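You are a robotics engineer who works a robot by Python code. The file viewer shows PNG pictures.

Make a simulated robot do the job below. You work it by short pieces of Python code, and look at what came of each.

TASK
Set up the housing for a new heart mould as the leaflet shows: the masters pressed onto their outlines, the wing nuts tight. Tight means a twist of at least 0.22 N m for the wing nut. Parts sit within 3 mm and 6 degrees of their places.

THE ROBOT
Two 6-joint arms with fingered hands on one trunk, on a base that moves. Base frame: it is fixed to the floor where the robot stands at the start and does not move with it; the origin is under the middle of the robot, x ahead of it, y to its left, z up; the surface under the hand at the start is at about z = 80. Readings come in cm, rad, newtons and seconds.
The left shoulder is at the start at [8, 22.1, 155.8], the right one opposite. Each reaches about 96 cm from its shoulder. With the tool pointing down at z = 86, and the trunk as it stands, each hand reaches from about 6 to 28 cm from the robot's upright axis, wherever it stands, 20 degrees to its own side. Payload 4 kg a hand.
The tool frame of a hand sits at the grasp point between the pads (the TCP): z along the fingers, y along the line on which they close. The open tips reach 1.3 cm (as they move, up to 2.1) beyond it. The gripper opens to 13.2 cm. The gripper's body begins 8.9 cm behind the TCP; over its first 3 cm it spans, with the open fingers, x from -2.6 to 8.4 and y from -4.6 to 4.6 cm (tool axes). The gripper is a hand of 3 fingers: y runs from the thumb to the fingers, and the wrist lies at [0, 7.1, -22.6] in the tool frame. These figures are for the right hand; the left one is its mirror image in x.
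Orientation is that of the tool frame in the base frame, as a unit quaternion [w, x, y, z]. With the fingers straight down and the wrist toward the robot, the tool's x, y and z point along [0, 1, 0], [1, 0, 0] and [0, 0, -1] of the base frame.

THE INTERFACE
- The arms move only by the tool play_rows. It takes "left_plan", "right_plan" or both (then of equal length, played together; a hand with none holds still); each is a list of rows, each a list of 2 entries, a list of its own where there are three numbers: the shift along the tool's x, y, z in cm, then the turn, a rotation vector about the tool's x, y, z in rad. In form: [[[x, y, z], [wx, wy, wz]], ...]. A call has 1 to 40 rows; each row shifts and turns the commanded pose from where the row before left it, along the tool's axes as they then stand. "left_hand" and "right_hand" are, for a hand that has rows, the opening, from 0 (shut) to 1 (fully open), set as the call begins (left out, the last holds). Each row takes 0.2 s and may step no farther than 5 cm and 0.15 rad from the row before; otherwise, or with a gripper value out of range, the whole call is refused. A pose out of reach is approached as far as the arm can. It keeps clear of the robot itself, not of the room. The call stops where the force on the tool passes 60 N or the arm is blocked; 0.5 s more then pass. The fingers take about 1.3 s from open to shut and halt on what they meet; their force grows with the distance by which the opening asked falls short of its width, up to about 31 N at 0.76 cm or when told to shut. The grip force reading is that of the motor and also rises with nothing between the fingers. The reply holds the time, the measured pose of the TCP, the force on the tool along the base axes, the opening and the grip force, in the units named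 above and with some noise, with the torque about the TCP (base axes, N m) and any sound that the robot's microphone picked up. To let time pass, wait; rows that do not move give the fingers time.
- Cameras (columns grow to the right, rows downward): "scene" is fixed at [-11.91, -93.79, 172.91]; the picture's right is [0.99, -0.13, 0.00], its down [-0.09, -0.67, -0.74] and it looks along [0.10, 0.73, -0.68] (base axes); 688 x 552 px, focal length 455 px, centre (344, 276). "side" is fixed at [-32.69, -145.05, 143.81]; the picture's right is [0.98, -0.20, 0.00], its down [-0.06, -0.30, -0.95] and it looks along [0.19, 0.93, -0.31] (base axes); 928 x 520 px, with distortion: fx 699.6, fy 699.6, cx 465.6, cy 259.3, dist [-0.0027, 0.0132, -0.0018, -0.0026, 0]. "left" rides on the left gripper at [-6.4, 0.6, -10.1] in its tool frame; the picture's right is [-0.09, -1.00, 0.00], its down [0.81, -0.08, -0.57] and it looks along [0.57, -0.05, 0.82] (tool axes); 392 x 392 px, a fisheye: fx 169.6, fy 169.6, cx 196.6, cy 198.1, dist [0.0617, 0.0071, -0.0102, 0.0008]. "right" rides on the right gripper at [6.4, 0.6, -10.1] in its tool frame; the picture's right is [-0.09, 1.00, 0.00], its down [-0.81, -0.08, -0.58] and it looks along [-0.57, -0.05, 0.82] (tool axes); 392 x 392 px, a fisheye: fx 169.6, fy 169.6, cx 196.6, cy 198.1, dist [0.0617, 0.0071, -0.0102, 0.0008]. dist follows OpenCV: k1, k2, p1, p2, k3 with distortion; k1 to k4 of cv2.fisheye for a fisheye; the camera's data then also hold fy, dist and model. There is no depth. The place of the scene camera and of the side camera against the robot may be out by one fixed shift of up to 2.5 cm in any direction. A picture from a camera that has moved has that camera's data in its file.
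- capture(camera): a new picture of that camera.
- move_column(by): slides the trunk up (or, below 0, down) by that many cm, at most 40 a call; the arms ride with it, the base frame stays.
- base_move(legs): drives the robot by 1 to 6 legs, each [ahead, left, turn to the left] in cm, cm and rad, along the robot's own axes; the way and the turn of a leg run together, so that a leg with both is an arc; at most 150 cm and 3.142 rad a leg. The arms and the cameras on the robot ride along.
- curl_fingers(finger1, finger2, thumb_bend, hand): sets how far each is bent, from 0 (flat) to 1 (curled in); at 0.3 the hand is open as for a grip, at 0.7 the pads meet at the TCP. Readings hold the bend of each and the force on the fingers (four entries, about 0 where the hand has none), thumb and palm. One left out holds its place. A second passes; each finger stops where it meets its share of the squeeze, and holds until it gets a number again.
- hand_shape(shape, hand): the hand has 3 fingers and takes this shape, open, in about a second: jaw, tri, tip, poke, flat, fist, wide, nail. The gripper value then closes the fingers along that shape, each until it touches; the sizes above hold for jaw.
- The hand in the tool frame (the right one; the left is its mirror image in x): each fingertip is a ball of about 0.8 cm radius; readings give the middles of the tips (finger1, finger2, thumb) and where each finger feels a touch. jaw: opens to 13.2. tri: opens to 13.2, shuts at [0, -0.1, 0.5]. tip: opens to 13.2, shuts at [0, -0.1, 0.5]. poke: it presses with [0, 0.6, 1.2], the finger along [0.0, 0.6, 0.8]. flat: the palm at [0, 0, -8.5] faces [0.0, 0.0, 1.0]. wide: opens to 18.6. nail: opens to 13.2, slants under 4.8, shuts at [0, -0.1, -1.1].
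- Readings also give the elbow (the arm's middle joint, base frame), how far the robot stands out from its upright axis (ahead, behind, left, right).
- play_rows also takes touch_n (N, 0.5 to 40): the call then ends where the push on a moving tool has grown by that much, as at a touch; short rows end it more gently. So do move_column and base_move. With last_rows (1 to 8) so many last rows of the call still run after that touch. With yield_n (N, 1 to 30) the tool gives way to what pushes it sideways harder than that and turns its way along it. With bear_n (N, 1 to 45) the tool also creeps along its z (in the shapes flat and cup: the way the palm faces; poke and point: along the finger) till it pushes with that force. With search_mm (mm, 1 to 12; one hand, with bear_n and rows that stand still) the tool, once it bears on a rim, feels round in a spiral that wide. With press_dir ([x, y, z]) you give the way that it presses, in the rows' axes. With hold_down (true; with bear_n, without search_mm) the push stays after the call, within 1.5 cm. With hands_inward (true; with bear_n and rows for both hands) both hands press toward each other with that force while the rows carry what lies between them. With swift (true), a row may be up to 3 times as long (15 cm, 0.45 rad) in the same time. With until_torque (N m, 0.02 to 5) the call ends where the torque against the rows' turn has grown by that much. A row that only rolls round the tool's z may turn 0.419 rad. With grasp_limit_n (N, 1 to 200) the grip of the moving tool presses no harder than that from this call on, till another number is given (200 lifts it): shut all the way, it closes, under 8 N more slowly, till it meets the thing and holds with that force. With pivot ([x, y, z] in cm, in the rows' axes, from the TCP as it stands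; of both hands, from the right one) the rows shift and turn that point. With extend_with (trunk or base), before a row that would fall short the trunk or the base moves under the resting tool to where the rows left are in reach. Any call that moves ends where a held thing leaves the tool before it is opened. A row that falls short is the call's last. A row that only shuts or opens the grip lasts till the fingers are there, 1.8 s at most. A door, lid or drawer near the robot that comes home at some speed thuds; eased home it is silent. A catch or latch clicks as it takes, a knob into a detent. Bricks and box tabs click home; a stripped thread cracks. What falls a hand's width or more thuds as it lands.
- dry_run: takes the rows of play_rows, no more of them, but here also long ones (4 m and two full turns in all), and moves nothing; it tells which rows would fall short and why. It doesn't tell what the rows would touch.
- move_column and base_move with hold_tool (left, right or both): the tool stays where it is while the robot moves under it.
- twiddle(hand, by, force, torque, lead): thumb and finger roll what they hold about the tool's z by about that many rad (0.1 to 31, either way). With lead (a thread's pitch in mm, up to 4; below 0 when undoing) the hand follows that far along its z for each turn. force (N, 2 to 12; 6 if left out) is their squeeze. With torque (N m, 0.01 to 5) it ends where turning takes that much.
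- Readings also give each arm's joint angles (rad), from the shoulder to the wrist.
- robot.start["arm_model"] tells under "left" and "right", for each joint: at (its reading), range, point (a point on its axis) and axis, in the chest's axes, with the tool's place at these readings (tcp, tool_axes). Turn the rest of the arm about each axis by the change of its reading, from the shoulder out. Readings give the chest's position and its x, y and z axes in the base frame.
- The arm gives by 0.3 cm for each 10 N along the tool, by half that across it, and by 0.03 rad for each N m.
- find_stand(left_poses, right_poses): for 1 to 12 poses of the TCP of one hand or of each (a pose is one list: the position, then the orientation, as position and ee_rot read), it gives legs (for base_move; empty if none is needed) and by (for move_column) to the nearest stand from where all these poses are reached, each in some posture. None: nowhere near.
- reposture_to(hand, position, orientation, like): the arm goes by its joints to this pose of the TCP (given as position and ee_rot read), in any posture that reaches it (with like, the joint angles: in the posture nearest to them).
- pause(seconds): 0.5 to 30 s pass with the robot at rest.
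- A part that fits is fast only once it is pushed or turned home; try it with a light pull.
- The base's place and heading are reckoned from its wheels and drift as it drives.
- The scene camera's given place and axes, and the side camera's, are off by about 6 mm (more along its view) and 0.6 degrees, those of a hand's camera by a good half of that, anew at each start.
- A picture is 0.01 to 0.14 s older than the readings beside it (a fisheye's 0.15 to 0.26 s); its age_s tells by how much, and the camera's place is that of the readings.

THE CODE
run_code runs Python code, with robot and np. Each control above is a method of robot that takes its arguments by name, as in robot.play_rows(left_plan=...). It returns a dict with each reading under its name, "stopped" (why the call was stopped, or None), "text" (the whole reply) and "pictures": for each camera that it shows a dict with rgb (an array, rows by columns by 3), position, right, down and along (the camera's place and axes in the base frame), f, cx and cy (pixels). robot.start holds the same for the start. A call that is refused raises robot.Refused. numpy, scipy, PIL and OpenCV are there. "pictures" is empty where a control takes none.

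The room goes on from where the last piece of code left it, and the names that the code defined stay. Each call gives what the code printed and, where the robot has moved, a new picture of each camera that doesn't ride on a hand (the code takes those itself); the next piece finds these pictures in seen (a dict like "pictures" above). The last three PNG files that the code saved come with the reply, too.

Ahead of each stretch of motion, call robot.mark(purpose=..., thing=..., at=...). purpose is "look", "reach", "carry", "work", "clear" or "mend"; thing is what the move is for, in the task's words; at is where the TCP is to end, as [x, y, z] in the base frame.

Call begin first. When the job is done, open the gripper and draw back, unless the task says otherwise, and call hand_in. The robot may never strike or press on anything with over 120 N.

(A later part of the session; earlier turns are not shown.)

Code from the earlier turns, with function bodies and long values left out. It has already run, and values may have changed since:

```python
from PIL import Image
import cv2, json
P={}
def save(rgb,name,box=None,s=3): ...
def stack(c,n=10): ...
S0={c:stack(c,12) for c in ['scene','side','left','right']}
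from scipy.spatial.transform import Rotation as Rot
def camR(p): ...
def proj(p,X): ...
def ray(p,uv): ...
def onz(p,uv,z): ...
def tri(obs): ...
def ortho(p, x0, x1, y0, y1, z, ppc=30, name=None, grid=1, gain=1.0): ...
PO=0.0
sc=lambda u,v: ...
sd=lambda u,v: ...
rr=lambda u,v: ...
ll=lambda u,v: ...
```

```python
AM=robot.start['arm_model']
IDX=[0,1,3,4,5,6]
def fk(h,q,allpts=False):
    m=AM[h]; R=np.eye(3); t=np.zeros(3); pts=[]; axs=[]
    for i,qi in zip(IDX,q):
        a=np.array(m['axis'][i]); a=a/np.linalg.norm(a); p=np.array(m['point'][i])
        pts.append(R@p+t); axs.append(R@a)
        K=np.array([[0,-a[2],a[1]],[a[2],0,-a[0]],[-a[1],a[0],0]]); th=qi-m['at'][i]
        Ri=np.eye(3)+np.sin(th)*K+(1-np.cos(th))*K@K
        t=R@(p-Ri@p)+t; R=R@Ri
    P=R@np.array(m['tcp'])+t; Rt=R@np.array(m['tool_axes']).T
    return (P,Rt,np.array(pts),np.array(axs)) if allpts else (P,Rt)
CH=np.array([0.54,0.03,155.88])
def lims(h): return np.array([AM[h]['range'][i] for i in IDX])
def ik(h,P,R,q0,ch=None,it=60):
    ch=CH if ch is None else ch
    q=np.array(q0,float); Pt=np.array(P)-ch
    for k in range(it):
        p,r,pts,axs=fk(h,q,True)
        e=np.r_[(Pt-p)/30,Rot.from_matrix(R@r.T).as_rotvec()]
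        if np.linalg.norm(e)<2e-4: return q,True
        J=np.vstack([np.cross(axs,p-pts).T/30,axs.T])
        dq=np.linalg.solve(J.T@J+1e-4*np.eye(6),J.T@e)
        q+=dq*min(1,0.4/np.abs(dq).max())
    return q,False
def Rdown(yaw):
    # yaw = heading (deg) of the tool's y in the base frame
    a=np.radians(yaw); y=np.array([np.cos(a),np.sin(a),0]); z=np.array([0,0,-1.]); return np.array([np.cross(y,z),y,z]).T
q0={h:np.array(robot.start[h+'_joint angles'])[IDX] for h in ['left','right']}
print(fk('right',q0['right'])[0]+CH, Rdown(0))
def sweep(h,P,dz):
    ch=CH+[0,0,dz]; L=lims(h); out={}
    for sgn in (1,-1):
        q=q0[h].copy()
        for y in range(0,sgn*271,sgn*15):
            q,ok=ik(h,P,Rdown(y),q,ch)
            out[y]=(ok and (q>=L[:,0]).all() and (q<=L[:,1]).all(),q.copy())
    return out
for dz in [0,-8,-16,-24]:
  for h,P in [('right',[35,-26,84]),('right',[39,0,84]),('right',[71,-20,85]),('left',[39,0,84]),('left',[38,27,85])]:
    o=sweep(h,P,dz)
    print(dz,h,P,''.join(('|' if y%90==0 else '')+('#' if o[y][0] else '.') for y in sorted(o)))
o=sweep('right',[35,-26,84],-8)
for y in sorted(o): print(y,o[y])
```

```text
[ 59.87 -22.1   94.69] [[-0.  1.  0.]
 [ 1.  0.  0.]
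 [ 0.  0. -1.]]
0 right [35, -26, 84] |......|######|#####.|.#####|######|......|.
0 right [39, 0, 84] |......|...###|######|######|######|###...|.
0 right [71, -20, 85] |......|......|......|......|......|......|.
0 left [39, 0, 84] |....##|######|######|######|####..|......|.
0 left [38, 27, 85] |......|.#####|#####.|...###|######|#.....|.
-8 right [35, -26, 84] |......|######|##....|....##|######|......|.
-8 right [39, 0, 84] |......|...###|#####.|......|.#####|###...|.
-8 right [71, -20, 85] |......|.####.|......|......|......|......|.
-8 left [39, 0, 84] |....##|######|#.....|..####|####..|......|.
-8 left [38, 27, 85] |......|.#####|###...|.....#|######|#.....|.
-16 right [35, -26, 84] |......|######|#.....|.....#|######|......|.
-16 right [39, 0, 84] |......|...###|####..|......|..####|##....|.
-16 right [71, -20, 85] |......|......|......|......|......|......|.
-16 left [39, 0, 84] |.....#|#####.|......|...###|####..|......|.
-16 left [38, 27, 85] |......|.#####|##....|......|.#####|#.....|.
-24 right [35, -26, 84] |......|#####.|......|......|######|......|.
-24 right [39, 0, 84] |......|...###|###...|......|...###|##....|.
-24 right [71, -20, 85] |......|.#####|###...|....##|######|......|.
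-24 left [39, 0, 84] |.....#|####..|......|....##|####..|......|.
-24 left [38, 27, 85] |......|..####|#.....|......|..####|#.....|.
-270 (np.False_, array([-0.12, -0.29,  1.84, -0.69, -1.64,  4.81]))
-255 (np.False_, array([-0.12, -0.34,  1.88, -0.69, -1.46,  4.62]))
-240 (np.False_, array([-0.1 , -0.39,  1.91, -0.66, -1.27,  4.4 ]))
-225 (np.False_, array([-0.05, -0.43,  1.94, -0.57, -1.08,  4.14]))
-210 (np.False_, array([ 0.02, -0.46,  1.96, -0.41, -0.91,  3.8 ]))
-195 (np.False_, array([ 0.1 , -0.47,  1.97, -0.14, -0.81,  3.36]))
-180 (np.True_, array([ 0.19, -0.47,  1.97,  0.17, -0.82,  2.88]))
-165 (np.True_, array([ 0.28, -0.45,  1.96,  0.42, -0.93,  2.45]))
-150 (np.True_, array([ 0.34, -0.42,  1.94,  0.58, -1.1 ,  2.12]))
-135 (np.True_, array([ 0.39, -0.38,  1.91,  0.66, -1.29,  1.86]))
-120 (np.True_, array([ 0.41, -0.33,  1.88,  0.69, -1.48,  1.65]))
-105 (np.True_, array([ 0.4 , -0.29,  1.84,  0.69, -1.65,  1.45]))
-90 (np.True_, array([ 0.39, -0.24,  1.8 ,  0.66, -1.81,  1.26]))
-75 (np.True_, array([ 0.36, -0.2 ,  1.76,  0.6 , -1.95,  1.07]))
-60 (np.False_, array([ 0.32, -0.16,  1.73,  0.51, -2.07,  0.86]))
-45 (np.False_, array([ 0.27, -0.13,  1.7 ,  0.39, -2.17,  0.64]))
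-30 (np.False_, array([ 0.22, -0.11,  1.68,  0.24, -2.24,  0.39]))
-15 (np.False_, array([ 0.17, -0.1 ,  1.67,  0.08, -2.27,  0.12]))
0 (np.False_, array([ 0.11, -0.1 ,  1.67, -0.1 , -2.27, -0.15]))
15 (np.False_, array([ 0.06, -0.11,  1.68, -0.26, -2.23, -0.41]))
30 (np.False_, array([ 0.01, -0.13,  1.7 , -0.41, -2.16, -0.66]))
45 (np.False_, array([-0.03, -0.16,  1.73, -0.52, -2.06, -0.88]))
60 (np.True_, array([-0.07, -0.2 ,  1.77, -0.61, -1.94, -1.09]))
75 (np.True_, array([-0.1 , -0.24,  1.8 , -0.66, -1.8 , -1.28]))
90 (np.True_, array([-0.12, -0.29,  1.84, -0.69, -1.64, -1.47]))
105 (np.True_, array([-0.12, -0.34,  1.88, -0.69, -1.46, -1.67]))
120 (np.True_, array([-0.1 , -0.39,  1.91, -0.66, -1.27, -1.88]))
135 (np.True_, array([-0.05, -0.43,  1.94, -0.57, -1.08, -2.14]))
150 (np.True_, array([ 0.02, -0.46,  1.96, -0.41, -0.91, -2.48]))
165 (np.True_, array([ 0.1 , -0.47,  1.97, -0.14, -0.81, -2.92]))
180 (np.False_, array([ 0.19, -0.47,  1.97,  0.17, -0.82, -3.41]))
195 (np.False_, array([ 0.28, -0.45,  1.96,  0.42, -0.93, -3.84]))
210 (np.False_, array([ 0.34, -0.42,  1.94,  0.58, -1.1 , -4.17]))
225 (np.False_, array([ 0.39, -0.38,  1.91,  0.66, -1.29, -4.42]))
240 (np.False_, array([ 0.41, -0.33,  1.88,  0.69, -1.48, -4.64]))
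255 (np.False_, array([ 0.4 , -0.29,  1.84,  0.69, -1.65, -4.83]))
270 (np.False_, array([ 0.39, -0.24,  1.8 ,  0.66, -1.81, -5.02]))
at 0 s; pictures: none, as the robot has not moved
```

```python
print(robot.capture(camera='left').keys())
d=ray(S0['side'],sd(614,100)[1]); t=(34-S0['side']['position'][1])/d[1]; print('leaf TL',S0['side']['position']+t*d)
d=ray(S0['side'],sd(394,460)[1]); t=(34-S0['side']['position'][1])/d[1]; print('leaf BL',S0['side']['position']+t*d)
ST=dict(robot.start); LOG=[]
def upd(r):
    for k,v in r.items():
        if k not in('pictures',): ST[k]=v
    LOG.append({k:v for k,v in r.items() if k!='pictures'})
    return r
def pose(h):
    q=ST[h+'_ee_rot']; return np.array(ST[h+'_position'],float),Rot.from_quat([q[1],q[2],q[3],q[0]]).as_matrix()
def quat(R):
    q=Rot.from_matrix(R).as_quat(); return [q[3],q[0],q[1],q[2]]
def RT(yaw,tilt=0,side=0):
    return Rdown(yaw)@Rot.from_rotvec([-np.radians(tilt),0,0]).as_matrix()@Rot.from_rotvec([0,np.radians(side),0]).as_matrix()
def ang(R):
    a=Rot.from_matrix(Rdown(0).T@R).as_euler('ZXY',degrees=True); return np.array([-a[0],-a[1],a[2]])
def cur(h,near=None):
    P,R=pose(h); a=ang(R)
    if near is not None: a[0]+=360*np.round((near-a[0])/360)
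    return np.r_[P,a]
def dense(W,blend=3.0):
    # W: list of [x,y,z,yaw,tilt,side]; polyline with rounded corners
    W=[np.r_[w,np.zeros(6-len(w))].astype(float) for w in W]
    wt=np.array([1,1,1,.5,.5,.5])
    out=[W[0]]
    def seg(a,b):
        n=max(2,int(np.linalg.norm((b-a)*wt)/0.05)); return [a+(b-a)*s for s in np.linspace(0,1,n)[1:]]
    for i in range(1,len(W)-1):
        a,b,c=W[i-1],W[i],W[i+1]
        la=np.linalg.norm((a-b)*wt); lc=np.linalg.norm((c-b)*wt)
        p=b+(a-b)*min(.45,blend/max(la,1e-6)); q=b+(c-b)*min(.45,blend/max(lc,1e-6))
        out+=seg(out[-1],p)
        out+=[(1-s)**2*p+2*s*(1-s)*b+s*s*q for s in np.linspace(0,1,60)[1:]]
    out+=seg(out[-1],W[-1])
    return np.array(out)
def sample(D,v=3.5,w=0.135,n=None,ease=True):
    dp=np.linalg.norm(np.diff(D[:,:3],axis=0),axis=1)/v
    Rs=Rot.from_euler('ZXY',D[:,3:]*[-1,-1,1],degrees=True)
    dr=(Rs[:-1].inv()*Rs[1:]).magnitude()/w
    s=np.r_[0,np.cumsum(np.maximum(dp,dr)+1e-9)]
    e=2 if ease and s[-1]>1.5 else 0
    N=n or int(np.ceil(s[-1]+e*0.6-1e-6))
    N=max(N,1)
    sp=np.ones(N)
    if e and N>=4: sp[0]=sp[-1]=0.5; 
    if e and N>=8: sp[1]=sp[-2]=0.9
    u=np.cumsum(sp)/sp.sum()*s[-1]
    return np.array([np.interp(u,s,D[:,k]) for k in range(6)]).T
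def torows(h,Q,start=None):
    P,R=pose(h) if start is None else (np.array(start[:3]),RT(*start[3:])); rows=[]
    for q in Q:
        R2=RT(*q[3:]); rows.append([(R.T@(q[:3]-P)).round(4).tolist(),Rot.from_matrix(R.T@R2).as_rotvec().round(5).tolist()]); P,R=q[:3],R2
    return rows
def chk(h,Q,dz=0,show=False):
    q=np.array(ST[h+'_joint angles'])[IDX]; ch=np.array(ST['chest position'])+[0,0,dz]+[0,0,-0.5]; L=lims(h); worst=np.ones(6)*9; bad=[]
    for i,w in enumerate(Q):
        q,ok=ik(h,w[:3],RT(*w[3:]),q,ch); m=np.minimum(q-L[:,0],L[:,1]-q); worst=np.minimum(worst,m)
        if not ok or m.min()<0: bad.append(i)
        if show: print(i,w,q,ok)
    return 'n=%d bad=%s margins=%s end=%s'%(len(Q),bad,worst,q)
def plan(h,W,near=None,blend=3.0,**k):
    c=cur(h,W[0][3] if near is None else near)
    return sample(dense([c]+list(W),blend),**k)
def rep(r,hs=('left','right')):
    s='t=%.1f stopped=%s'%(r['t'],r['stopped'])
    for h in hs:
        s+='\n %s %s F=%s T=%s w=%.2f gf=%.1f'%(h,cur(h),np.array(r[h+'_contact_force']),np.array(r[h+'_wrist_torque']),r[h+'_width'],r[h+'_finger_force'])
    print(s)
QL=plan('left',[[46,38,100,-25,12,0],[46,26,102,-90,0,10]],near=0)
QR=plan('right',[[50,-24,96,50,10,0],[35,-26,93,135,0,0]],near=0)
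print(chk('left',QL,show=True)); print(chk('right',QR,show=True))
print(RT(-90,0,10))
```

```text
dict_keys(['stopped', 'text', 'taken', 'pictures'])
leaf TL [ 69.98  34.   108.97]
leaf BL [55.35 34.   83.27]
0 [55.45 39.6  94.93 -3.28  1.5   0.07] [ 0.31  0.56  0.89 -0.26 -2.07 -0.42] True
1 [52.88 39.16 96.31 -9.18  4.36  0.05] [ 0.31  0.41  1.18 -0.32 -2.13 -0.57] True
2 [ 50.03  38.68  97.84 -15.74   7.53   0.03] [ 0.33  0.28  1.42 -0.37 -2.15 -0.74] True
3 [ 47.22  38.18  99.35 -22.34  10.61   0.03] [ 0.35  0.17  1.61 -0.4  -2.14 -0.9 ] True
4 [ 46.01  37.14 100.14 -29.63  11.13   0.72] [ 0.33  0.12  1.7  -0.45 -2.12 -1.02] True
5 [ 46.    35.8  100.37 -36.91   9.8    1.83] [ 0.28  0.1   1.73 -0.5  -2.1  -1.1 ] True
6 [ 46.    34.46 100.59 -44.17   8.46   2.95] [ 0.22  0.08  1.76 -0.55 -2.06 -1.18] True
7 [ 46.    33.13 100.81 -51.4    7.13   4.06] [ 0.17  0.06  1.79 -0.59 -2.02 -1.26] True
8 [ 46.    31.8  101.03 -58.6    5.8    5.17] [ 0.12  0.03  1.82 -0.63 -1.98 -1.33] True
9 [ 46.    30.47 101.25 -65.78   4.47   6.27] [ 0.07  0.01  1.85 -0.66 -1.93 -1.39] True
10 [ 46.    29.15 101.47 -72.93   3.15   7.37] [ 0.02 -0.02  1.88 -0.68 -1.87 -1.45] True
11 [ 46.    27.84 101.69 -80.06   1.84   8.47] [-0.03 -0.05  1.92 -0.7  -1.82 -1.51] True
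12 [ 46.    26.65 101.89 -86.46   0.65   9.45] [-0.07 -0.08  1.94 -0.72 -1.76 -1.56] True
13 [ 46.  26. 102. -90.   0.  10.] [-0.09 -0.09  1.96 -0.72 -1.72 -1.58] True
n=14 bad=[0, 1, 2, 3, 4, 5, 6, 7] margins=[ 1.52  1.06  0.61  2.14 -0.14  1.42] end=[-0.09 -0.09  1.96 -0.72 -1.72 -1.58]
0 [ 59.25 -22.16  94.32   3.76   0.6    0.  ] [-0.01  0.63  0.73 -0.04 -2.06 -0.07] True
1 [ 57.9  -22.43  94.56  10.52   1.98   0.  ] [-0.01  0.54  0.91 -0.12 -2.1  -0.19] True
2 [ 56.39 -22.73  94.84  18.04   3.5    0.  ] [-0.02  0.45  1.06 -0.2  -2.13 -0.35] True
3 [ 54.89 -23.03  95.11  25.55   5.03   0.  ] [-0.02  0.37  1.2  -0.28 -2.12 -0.5 ] True
4 [ 53.39 -23.33  95.38  33.07   6.56   0.  ] [-0.02  0.3   1.32 -0.34 -2.1  -0.65] True
5 [ 51.88 -23.63  95.66  40.58   8.09   0.  ] [-0.02  0.23  1.42 -0.39 -2.07 -0.8 ] True
6 [ 50.39 -23.92  95.89  48.13   9.43   0.  ] [-0.01  0.17  1.51 -0.43 -2.03 -0.95] True
7 [ 48.98 -24.14  95.8   55.78   9.32   0.  ] [-0.02  0.12  1.57 -0.47 -1.98 -1.09] True
8 [ 47.63 -24.32  95.53  63.4    8.42   0.  ] [-0.03  0.08  1.61 -0.52 -1.93 -1.21] True
9 [ 46.29 -24.49  95.26  71.02   7.53   0.  ] [-0.04  0.04  1.66 -0.55 -1.87 -1.32] True
10 [ 44.95 -24.67  94.99  78.64   6.63   0.  ] [-0.05 -0.01  1.7  -0.58 -1.81 -1.43] True
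11 [ 43.6  -24.85  94.72  86.25   5.74   0.  ] [-0.06 -0.06  1.74 -0.6  -1.73 -1.53] True
12 [ 42.26 -25.03  94.45  93.87   4.84   0.  ] [-0.07 -0.12  1.79 -0.62 -1.66 -1.63] True
13 [ 40.91 -25.21  94.18 101.49   3.94   0.  ] [-0.07 -0.17  1.83 -0.62 -1.57 -1.73] True
14 [ 39.57 -25.39  93.91 109.1    3.05   0.  ] [-0.08 -0.23  1.87 -0.62 -1.48 -1.82] True
15 [ 38.23 -25.57  93.65 116.72   2.15   0.  ] [-0.08 -0.29  1.91 -0.62 -1.38 -1.92] True
16 [ 36.88 -25.75  93.38 124.34   1.25   0.  ] [-0.07 -0.35  1.95 -0.6  -1.28 -2.02] True
17 [ 35.67 -25.91  93.13 131.19   0.45   0.  ] [-0.06 -0.4   1.97 -0.58 -1.17 -2.11] True
18 [ 35. -26.  93. 135.   0.   0.] [-0.05 -0.43  1.99 -0.56 -1.12 -2.17] True
n=19 bad=[0, 1, 2, 3, 4, 5, 6] margins=[ 1.79  0.72  0.58  2.24 -0.12  0.83] end=[-0.05 -0.43  1.99 -0.56 -1.12 -2.17]
[[ 0.98  0.    0.17]
 [ 0.   -1.    0.  ]
 [ 0.17  0.   -0.98]]
at 0 s; pictures: none, as the robot has not moved
```

```python
WL=[[51,39,98,-14,20,0],[47,33,100,-50,17,5],[50,22,99,-90,0,15]]
WR=[[54,-23,96,18,18,0],[45,-25,95,65,10,0],[35,-26,93,135,0,0]]
QR=plan('right',WR,near=0); QL=plan('left',WL,near=0,n=len(QR))
print(chk('left',QL)); print(chk('right',QR))
rl,rr_=torows('left',QL),torows('right',QR)
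print(np.abs(np.linalg.norm(np.array(rl),axis=2)).max(0),np.abs(np.linalg.norm(np.array(rr_),axis=2)).max(0))
print(robot.dry_run(left_plan=rl,right_plan=rr_)['text'])
```

```text
n=20 bad=[0, 1, 2, 3, 4, 5, 6] margins=[ 1.49  1.12  0.75  2.13 -0.06  1.62] end=[-0.2  -0.04  1.8  -0.73 -1.65 -1.38]
n=20 bad=[0, 1, 2, 3, 4, 5, 6] margins=[ 1.8   0.72  0.58  2.25 -0.09  0.83] end=[-0.05 -0.43  1.99 -0.56 -1.12 -2.17]
[1.56 0.09] [1.89 0.13]
left hand would fall short: row 1, 2, 3, 4, 5, 6, 7, 8, 9, 10, 17, 18, 19 (row 1: joint 5 at its end (1 is at the shoulder); short by 0.6 cm and 0.035 rad; another posture of the arm reaches the last pose; with extend_with the robot looks for a place from which the rows are in reach)
right hand would fall short: row 1, 2, 3, 4, 5, 6, 7, 8, 9, 10, 11 (row 1: joint 5 at its end (1 is at the shoulder); short by 1.0 cm and 0.052 rad; another posture of the arm reaches the last pose; with extend_with the robot looks for a place from which the rows are in reach)
left fingertips at the last pose, as now bent (base frame): [[48.8, 14.6, 98.4], [51.1, 14.6, 99.1], [49.9, 29.5, 98.8]]
right fingertips at the last pose, as now bent (base frame): [[28.8, -21.7, 92.6], [30.5, -20.0, 92.7], [40.2, -31.4, 92.8]]
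at 0 s; pictures: scene, side
```

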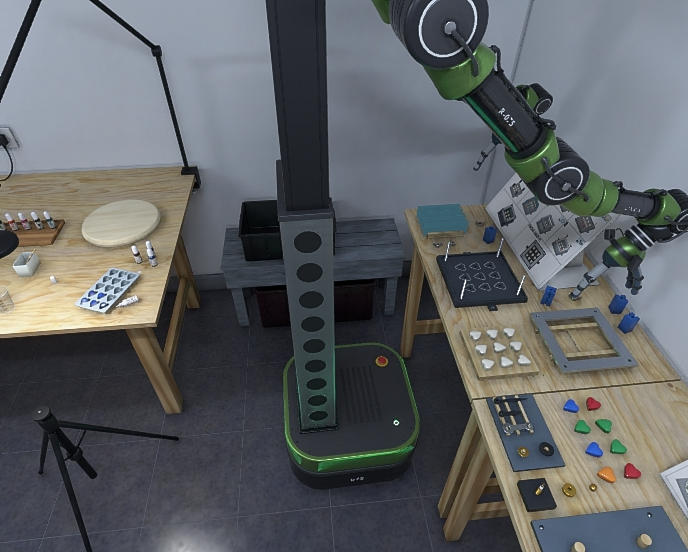

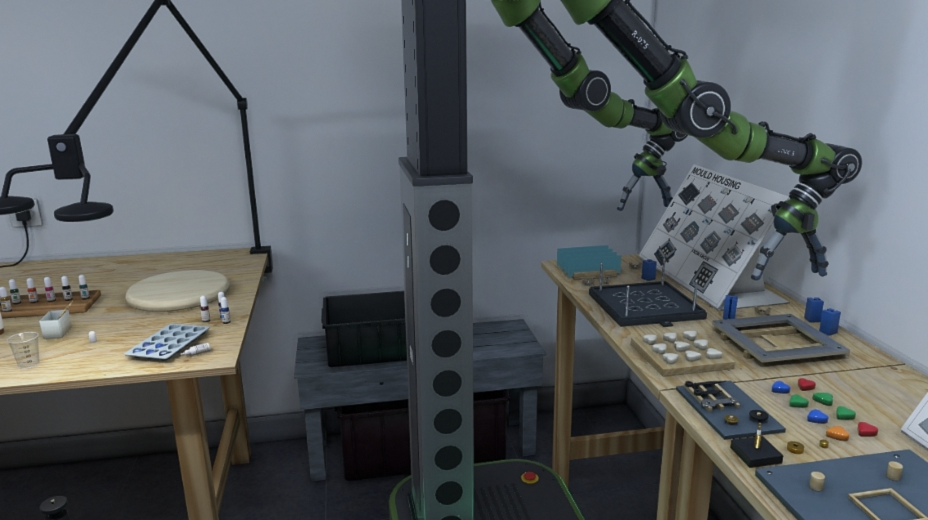

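```python
def chest(): return np.array(ST['chest position'])
def fk6(h,q,off,near):
    P,R=fk(h,q); a=ang(R); a[0]+=360*np.round((near-a[0])/360); return np.r_[P+off,a]
def jplan(h,W,near=None,blend=3.0,seed=None,**k):
    # waypoints joined in joint space
    c=cur(h,W[0][3] if near is None else near)
    q=np.array(ST[h+'_joint angles'])[IDX]; off=c[:3]-fk(h,q)[0]
    q,_=ik(h,c[:3],RT(*c[3:]),q,off)
    qs=[q]; prev=c
    for w in W:
        w=np.r_[w,np.zeros(6-len(w))]
        for s in np.linspace(0,1,12)[1:]:
            m=prev+(w-prev)*s; q,ok=ik(h,m[:3],RT(*m[3:]),q,off)
        assert ok,('no ik',w)
        qs.append(q); prev=w
    D=[c]
    for a,b in zip(qs[:-1],qs[1:]):
        for s in np.linspace(0,1,60)[1:]: D.append(fk6(h,a+(b-a)*s,off,D[-1][3]))
    D=np.array(D); D[-1]=prev
    return sample(D,**k)
def dry(**plans):
    t=robot.dry_run(**{h+'_plan':(torows(h,Q) if isinstance(Q,np.ndarray) else Q) for h,Q in plans.items()})['text']
    print('\n'.join(l for l in t.split('\n') if 'fingertips' not in l))
QR=jplan('right',[[35,-26,93,135,0,0]],near=0); QL=jplan('left',[[47,35,100,-30,30,0],[50,22,99,-90,0,15]],near=0,n=len(QR))
print(chk('left',QL,show=True)); print(chk('right',QR,show=True))
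dry(left=QL); dry(right=QR)
```

```text
0 [56.75 39.71 93.85 -1.52  2.08 -1.08] [ 0.32  0.63  0.73 -0.21 -1.99 -0.37] True
1 [56.31 39.42 93.55 -4.34  6.03 -2.79] [ 0.33  0.54  0.88 -0.21 -1.99 -0.45] True
2 [55.51 38.98 93.62 -7.66 10.44 -4.11] [ 0.35  0.45  1.04 -0.2  -1.98 -0.54] True
3 [ 54.39  38.43  94.1  -11.26  14.82  -4.77] [ 0.36  0.36  1.2  -0.19 -1.97 -0.63] True
4 [ 52.96  37.76  95.   -15.21  19.06  -4.73] [ 0.38  0.27  1.35 -0.18 -1.96 -0.72] True
5 [ 51.23  36.97  96.29 -19.6   23.08  -3.95] [ 0.39  0.18  1.51 -0.17 -1.95 -0.81] True
6 [ 49.35  36.09  97.87 -24.25  26.59  -2.48] [ 0.41  0.09  1.66 -0.16 -1.94 -0.9 ] True
7 [ 47.51  35.24  99.53 -28.75  29.34  -0.59] [ 0.42  0.02  1.8  -0.15 -1.93 -0.97] True
8 [ 47.32  34.12  99.74 -34.5   28.59   1.95] [ 0.38 -0.    1.83 -0.19 -1.91 -1.02] True
9 [ 47.71  32.91  99.42 -40.56  26.47   4.41] [ 0.32 -0.01  1.82 -0.25 -1.88 -1.06] True
10 [ 48.07  31.72  99.15 -46.43  24.16   6.6 ] [ 0.27 -0.01  1.82 -0.3  -1.86 -1.09] True
11 [ 48.39  30.54  98.94 -52.1   21.68   8.5 ] [ 0.21 -0.01  1.82 -0.35 -1.83 -1.13] True
12 [ 48.68  29.38  98.78 -57.61  19.07  10.15] [ 0.15 -0.02  1.82 -0.41 -1.81 -1.16] True
13 [ 48.94  28.23  98.67 -62.96  16.33  11.53] [ 0.1  -0.02  1.81 -0.46 -1.78 -1.2 ] True
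14 [ 49.18  27.08  98.62 -68.17  13.48  12.68] [ 0.04 -0.02  1.81 -0.51 -1.76 -1.23] True
15 [ 49.4   25.93  98.61 -73.27  10.54  13.58] [-0.01 -0.03  1.81 -0.56 -1.73 -1.27] True
16 [ 49.6   24.79  98.67 -78.27   7.51  14.26] [-0.07 -0.03  1.81 -0.61 -1.71 -1.3 ] True
17 [ 49.78  23.63  98.77 -83.2    4.42  14.72] [-0.12 -0.03  1.8  -0.66 -1.68 -1.34] True
18 [ 49.93  22.59  98.91 -87.58   1.59  14.95] [-0.17 -0.03  1.8  -0.71 -1.66 -1.37] True
19 [ 50.  22.  99. -90.   0.  15.] [-0.2  -0.04  1.8  -0.73 -1.65 -1.38] True
n=20 bad=[] margins=[1.45 1.12 0.7  2.13 0.01 1.62] end=[-0.2  -0.04  1.8  -0.73 -1.65 -1.38]
0 [ 59.94 -21.76  93.35   3.04   1.71   1.3 ] [-0.    0.66  0.65 -0.02 -1.99 -0.06] True
1 [ 59.71 -21.31  92.     8.6    5.08   3.2 ] [-0.01  0.61  0.72 -0.04 -1.94 -0.17] True
2 [ 59.26 -20.83  90.72  14.99   8.71   4.62] [-0.01  0.54  0.8  -0.07 -1.89 -0.29] True
3 [ 58.59 -20.39  89.66  21.65  12.12   5.33] [-0.01  0.48  0.88 -0.11 -1.84 -0.41] True
4 [ 57.72 -20.01  88.8   28.62  15.21   5.37] [-0.01  0.42  0.96 -0.14 -1.79 -0.53] True
5 [ 56.65 -19.68  88.12  35.91  17.86   4.81] [-0.02  0.35  1.03 -0.17 -1.74 -0.65] True
6 [ 55.41 -19.44  87.6   43.52  19.97   3.71] [-0.02  0.29  1.11 -0.2  -1.7  -0.77] True
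7 [ 54.   -19.29  87.22  51.4   21.47   2.2 ] [-0.02  0.23  1.18 -0.23 -1.65 -0.89] True
8 [ 52.47 -19.24  86.99  59.46  22.3    0.42] [-0.02  0.17  1.25 -0.26 -1.6  -1.  ] True
9 [ 50.82 -19.32  86.89  67.6   22.43  -1.46] [-0.03  0.11  1.33 -0.29 -1.55 -1.12] True
10 [ 49.1  -19.51  86.91  75.71  21.87  -3.26] [-0.03  0.05  1.4  -0.32 -1.5  -1.23] True
11 [ 47.32 -19.83  87.07  83.66  20.66  -4.82] [-0.03 -0.01  1.47 -0.35 -1.46 -1.35] True
12 [ 45.51 -20.29  87.36  91.39  18.86  -6.  ] [-0.03 -0.06  1.54 -0.38 -1.41 -1.46] True
13 [ 43.71 -20.88  87.79  98.84  16.57  -6.69] [-0.04 -0.12  1.61 -0.41 -1.36 -1.57] True
14 [ 41.94 -21.59  88.37 106.01  13.88  -6.81] [-0.04 -0.18  1.68 -0.43 -1.32 -1.69] True
15 [ 40.22 -22.43  89.11 112.92  10.9   -6.34] [-0.04 -0.24  1.75 -0.46 -1.27 -1.8 ] True
16 [ 38.57 -23.37  90.03 119.59   7.73  -5.23] [-0.04 -0.3   1.82 -0.49 -1.23 -1.91] True
17 [ 37.01 -24.41  91.13 126.09   4.48  -3.49] [-0.05 -0.35  1.89 -0.52 -1.18 -2.02] True
18 [ 35.69 -25.42  92.29 131.84   1.58  -1.38] [-0.05 -0.4   1.95 -0.55 -1.14 -2.12] True
19 [ 35. -26.  93. 135.   0.   0.] [-0.05 -0.43  1.99 -0.56 -1.12 -2.17] True
n=20 bad=[] margins=[1.82 0.72 0.58 2.3  0.02 0.83] end=[-0.05 -0.43  1.99 -0.56 -1.12 -2.17]
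every row is in reach
every row is in reach
at 0 s; pictures: scene, side
```

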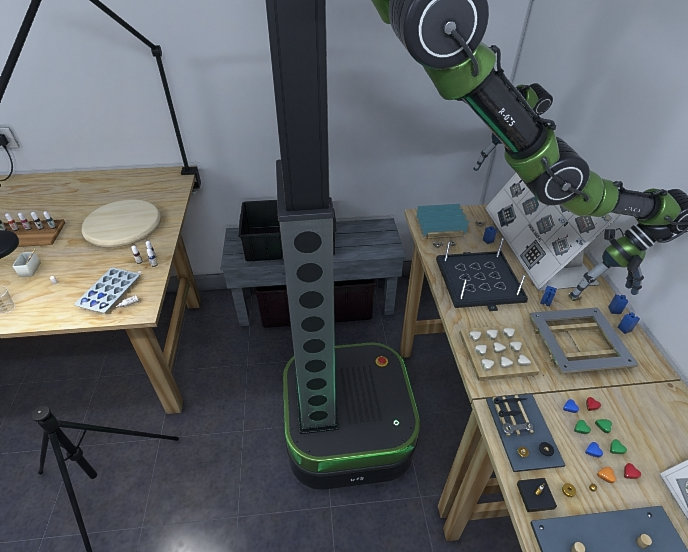

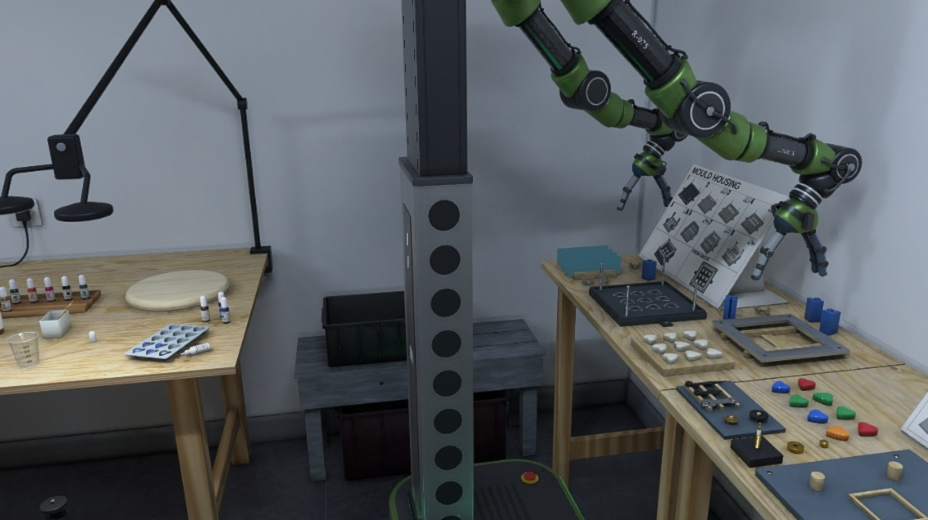

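```python
QR=jplan('right',[[54,-22.5,95,28,22,0],[44,-24,95,80,20,0],[35,-26,93,135,0,0]],near=0); QL=jplan('left',[[47,35,100,-30,30,0],[50,22,99,-90,0,15]],near=0,n=len(QR))
print(chk('left',QL)); print(chk('right',QR)); print(QR[:,:3].T)
t=robot.dry_run(left_plan=torows('left',QL),right_plan=torows('right',QR))['text']; print(t)
PICS=[]
def snap(h,tag,n=6):
    p=stack(h,n); p['tag']=tag; p['hand']=h; p['tcp']=pose(h); p['q']=np.array(ST[h+'_joint angles']); p['tips']=np.array(ST[h+'_fingertips']); PICS.append(p); return p
for h in ['left','right']:
    p=S0[h]; p.update(tag='start',hand=h,tcp=pose(h),q=np.array(ST[h+'_joint angles']),tips=np.array(ST[h+'_fingertips'])); PICS.append(p)
if 'every row is in reach' in t and QR[:,2].min()>91:
    robot.mark(purpose='look',thing='leaflet and masters',at=[50,22,99])
    r=upd(robot.play_rows(left_plan=torows('left',QL),right_plan=torows('right',QR))); print(r['text'])
    pl=snap('left','leaflet'); pr=snap('right','hearts0')
    save(pl['rgb'],'l.png',s=3.5); save(pr['rgb'],'r.png',s=3)
```

```text
n=21 bad=[] margins=[1.45 1.12 0.7  2.13 0.01 1.62] end=[-0.2  -0.04  1.8  -0.73 -1.65 -1.38]
n=21 bad=[] margins=[1.79 0.72 0.58 2.3  0.   0.83] end=[-0.05 -0.43  1.99 -0.56 -1.12 -2.17]
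[[ 59.93  59.49  58.52  57.03  55.03  53.43  52.29  51.02  49.62  48.11  46.52  44.86  43.36  42.07  40.8   39.57  38.4   37.3   36.28  35.44  35.  ]
 [-22.05 -22.14 -22.23 -22.33 -22.45 -22.43 -22.37 -22.4  -22.53 -22.79 -23.17 -23.69 -23.97 -24.   -24.13 -24.34 -24.63 -24.98 -25.38 -25.78 -26.  ]
 [ 93.65  93.04  92.9   93.34  94.36  94.95  94.89  94.85  94.84  94.84  94.88  94.95  94.63  93.98  93.47  93.09  92.84  92.72  92.74  92.88  93.  ]]
every row is in reach
left fingertips at the last pose, as now bent (base frame): [[48.8, 14.6, 98.4], [51.1, 14.6, 99.1], [49.9, 29.5, 98.8]]
right fingertips at the last pose, as now bent (base frame): [[28.8, -21.7, 92.6], [30.5, -20.0, 92.6], [40.1, -31.4, 92.8]]
t: 5.5
left_position: [49.74, 22.26, 99.13]
left_ee_rot: [0.001, 0.991, 0.002, 0.131]
left_contact_force: [1.0, -0.1, 1.2]
left_wrist_torque: [-0.01, -0.01, 0.02]
left_width: 13.17
left_finger_force: 0.0
left_shape: jaw
left_bend: [0.3, 0.3, 0.3]
left_finger forces: [0.0, 0.0, 0.0, 0.0, 0.0, 0.1]
left_fingertips: [[-1.2, 7.4, 0.53], [1.21, 7.33, 0.5], [-0.03, -7.52, 0.36]]
left_joint angles: [-0.192, -0.04, 0.0, 1.805, -0.733, -1.642, -1.382]
left_elbow: [10.18, 21.57, 118.26]
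right_position: [34.91, -25.99, 93.02]
right_ee_rot: [0.001, -0.383, 0.924, 0.001]
right_contact_force: [1.1, -0.4, 0.0]
right_wrist_torque: [-0.01, -0.01, 0.03]
right_width: 13.19
right_finger_force: 0.1
right_shape: jaw
right_bend: [0.3, 0.3, 0.3]
right_finger forces: [0.0, 0.0, 0.1, 0.0, 0.1, 0.0]
right_fingertips: [[1.21, 7.44, 0.46], [-1.15, 7.42, 0.59], [0.01, -7.49, 0.46]]
right_joint angles: [-0.045, -0.435, 0.0, 1.983, -0.559, -1.101, -2.168]
right_elbow: [-4.08, -22.74, 120.1]
left joints allow a turn about the tool's z of: [1.396, -0.524]
right joints allow a turn about the tool's z of: [1.396, -0.524]
trunk travel left (down, up): [-81.1, 2.9]
robot x, y, heading: [-0.24, -0.15, -0.0]
stands out: [52.1, 29.0, 30.8, 32.8]
chest position: [0.29, 0.05, 155.89]
chest axes: [[1.0, 0.0, -0.0012], [0.0, 1.0, 0.0001], [0.0012, -0.0001, 1.0]]
at 5 s; pictures: scene, side, l.png, r.png
```

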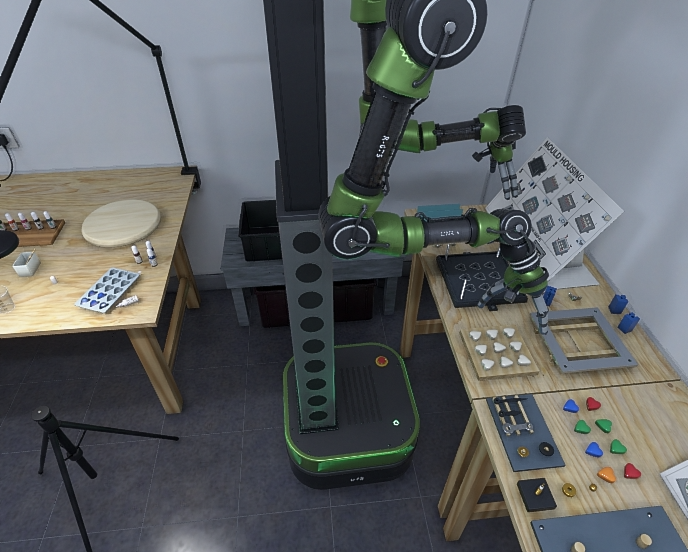

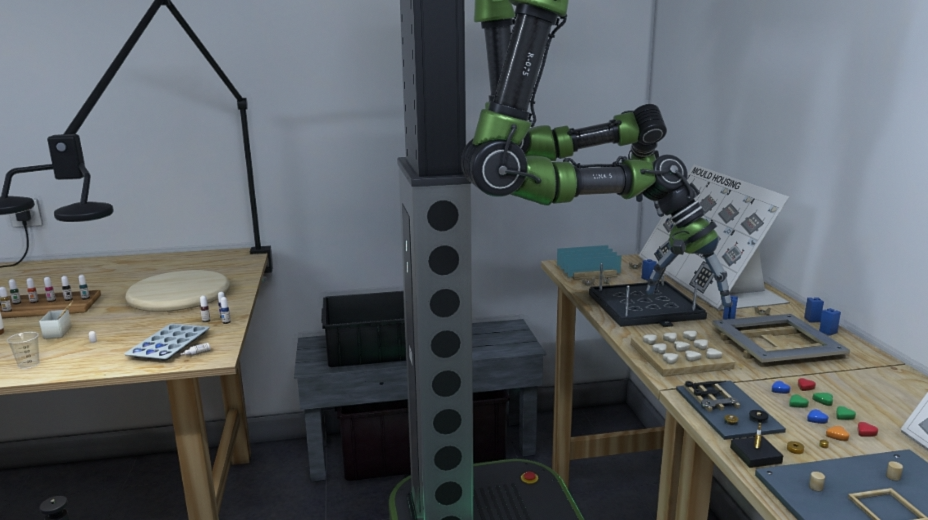

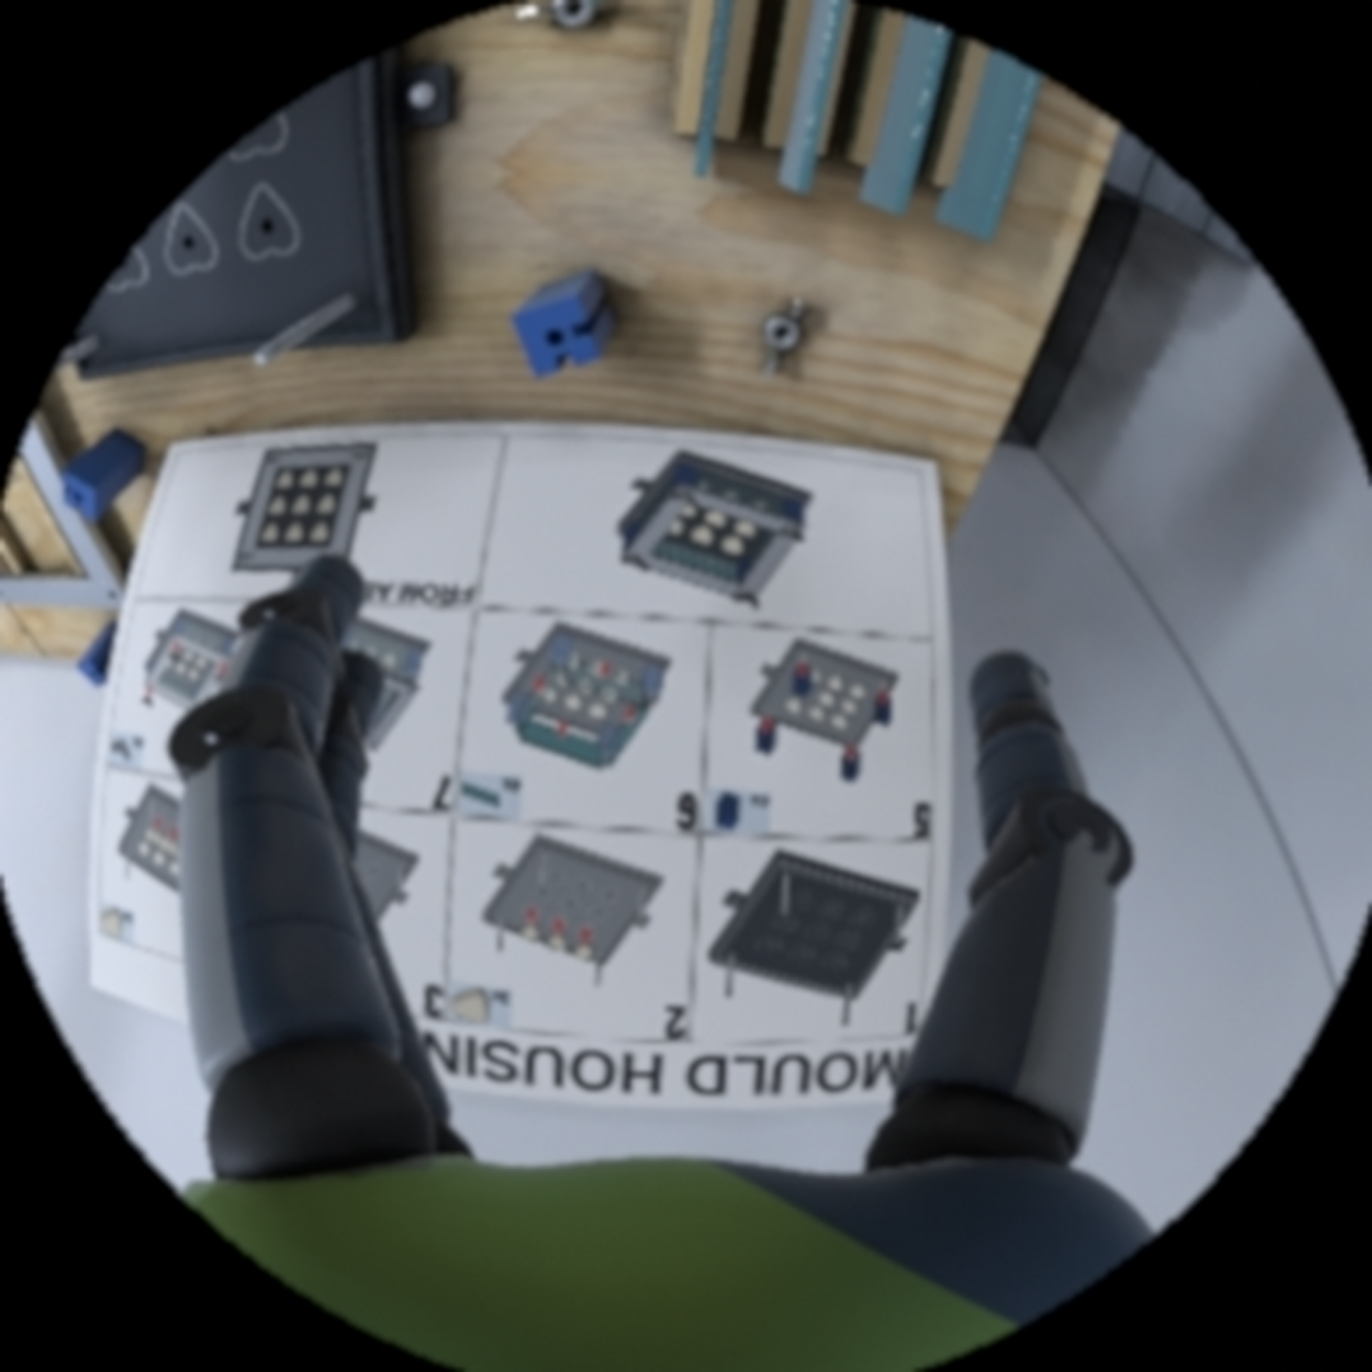

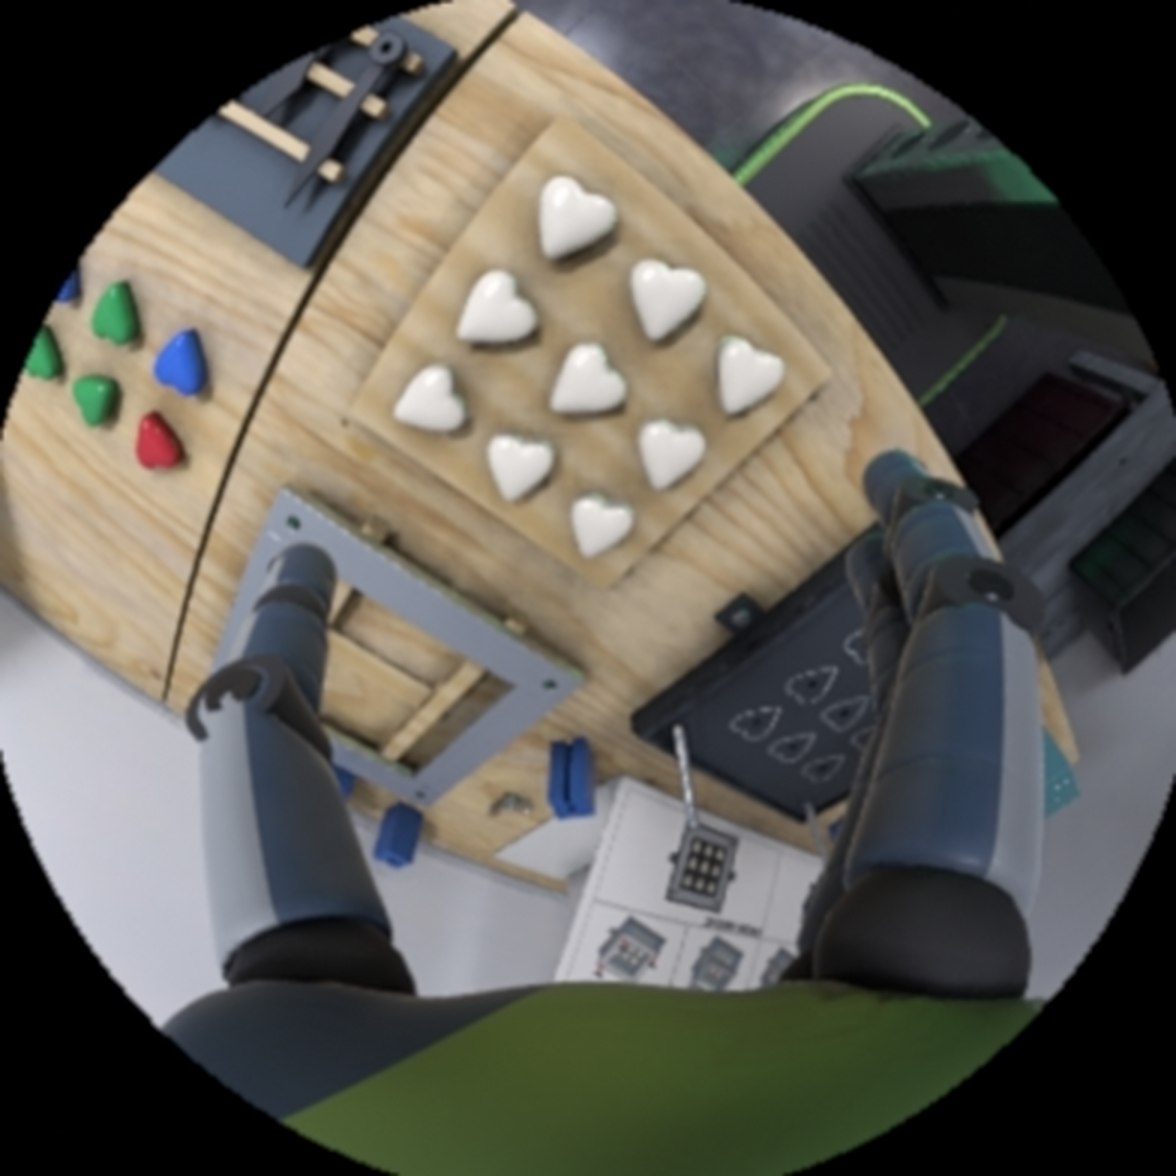

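```python
def planeview(p,O,ex,ey,w,h,ppc,name=None,gain=1):
    O,ex,ey=map(lambda a:np.array(a,float),(O,ex,ey))
    u=(np.arange(int(w*ppc))+.5)/ppc; v=(np.arange(int(h*ppc))+.5)/ppc
    X=O+u[None,:,None]*ex+v[:,None,None]*ey
    uv=proj(p,X).astype(np.float32)
    im=cv2.remap(np.asarray(p['rgb'],np.float32),uv[...,0]-PO,uv[...,1]-PO,cv2.INTER_CUBIC)
    im=np.clip(im*gain,0,255).astype(np.uint8)
    if name: Image.fromarray(im).save(name)
    return im
pl=stack('left',20)|{k:pl[k] for k in ['tag','hand','tcp','q','tips']}
im=planeview(pl,[69,36,106],[0,-1,0],[-0.5,0,-0.866],45,32,34)
g=cv2.GaussianBlur(im.astype(np.float32),(0,0),5); Image.fromarray(np.clip(im+1.2*(im-g),0,255).astype(np.uint8)).save('a.png')
ortho(pr,26,44,-36,-17,82.5,ppc=55,name='b.png',grid=1);
ortho(pl,30,58,-12,38,81,ppc=30,name='c.png',grid=2);
```

```text
at 5 s; pictures: a.png, b.png, c.png
```

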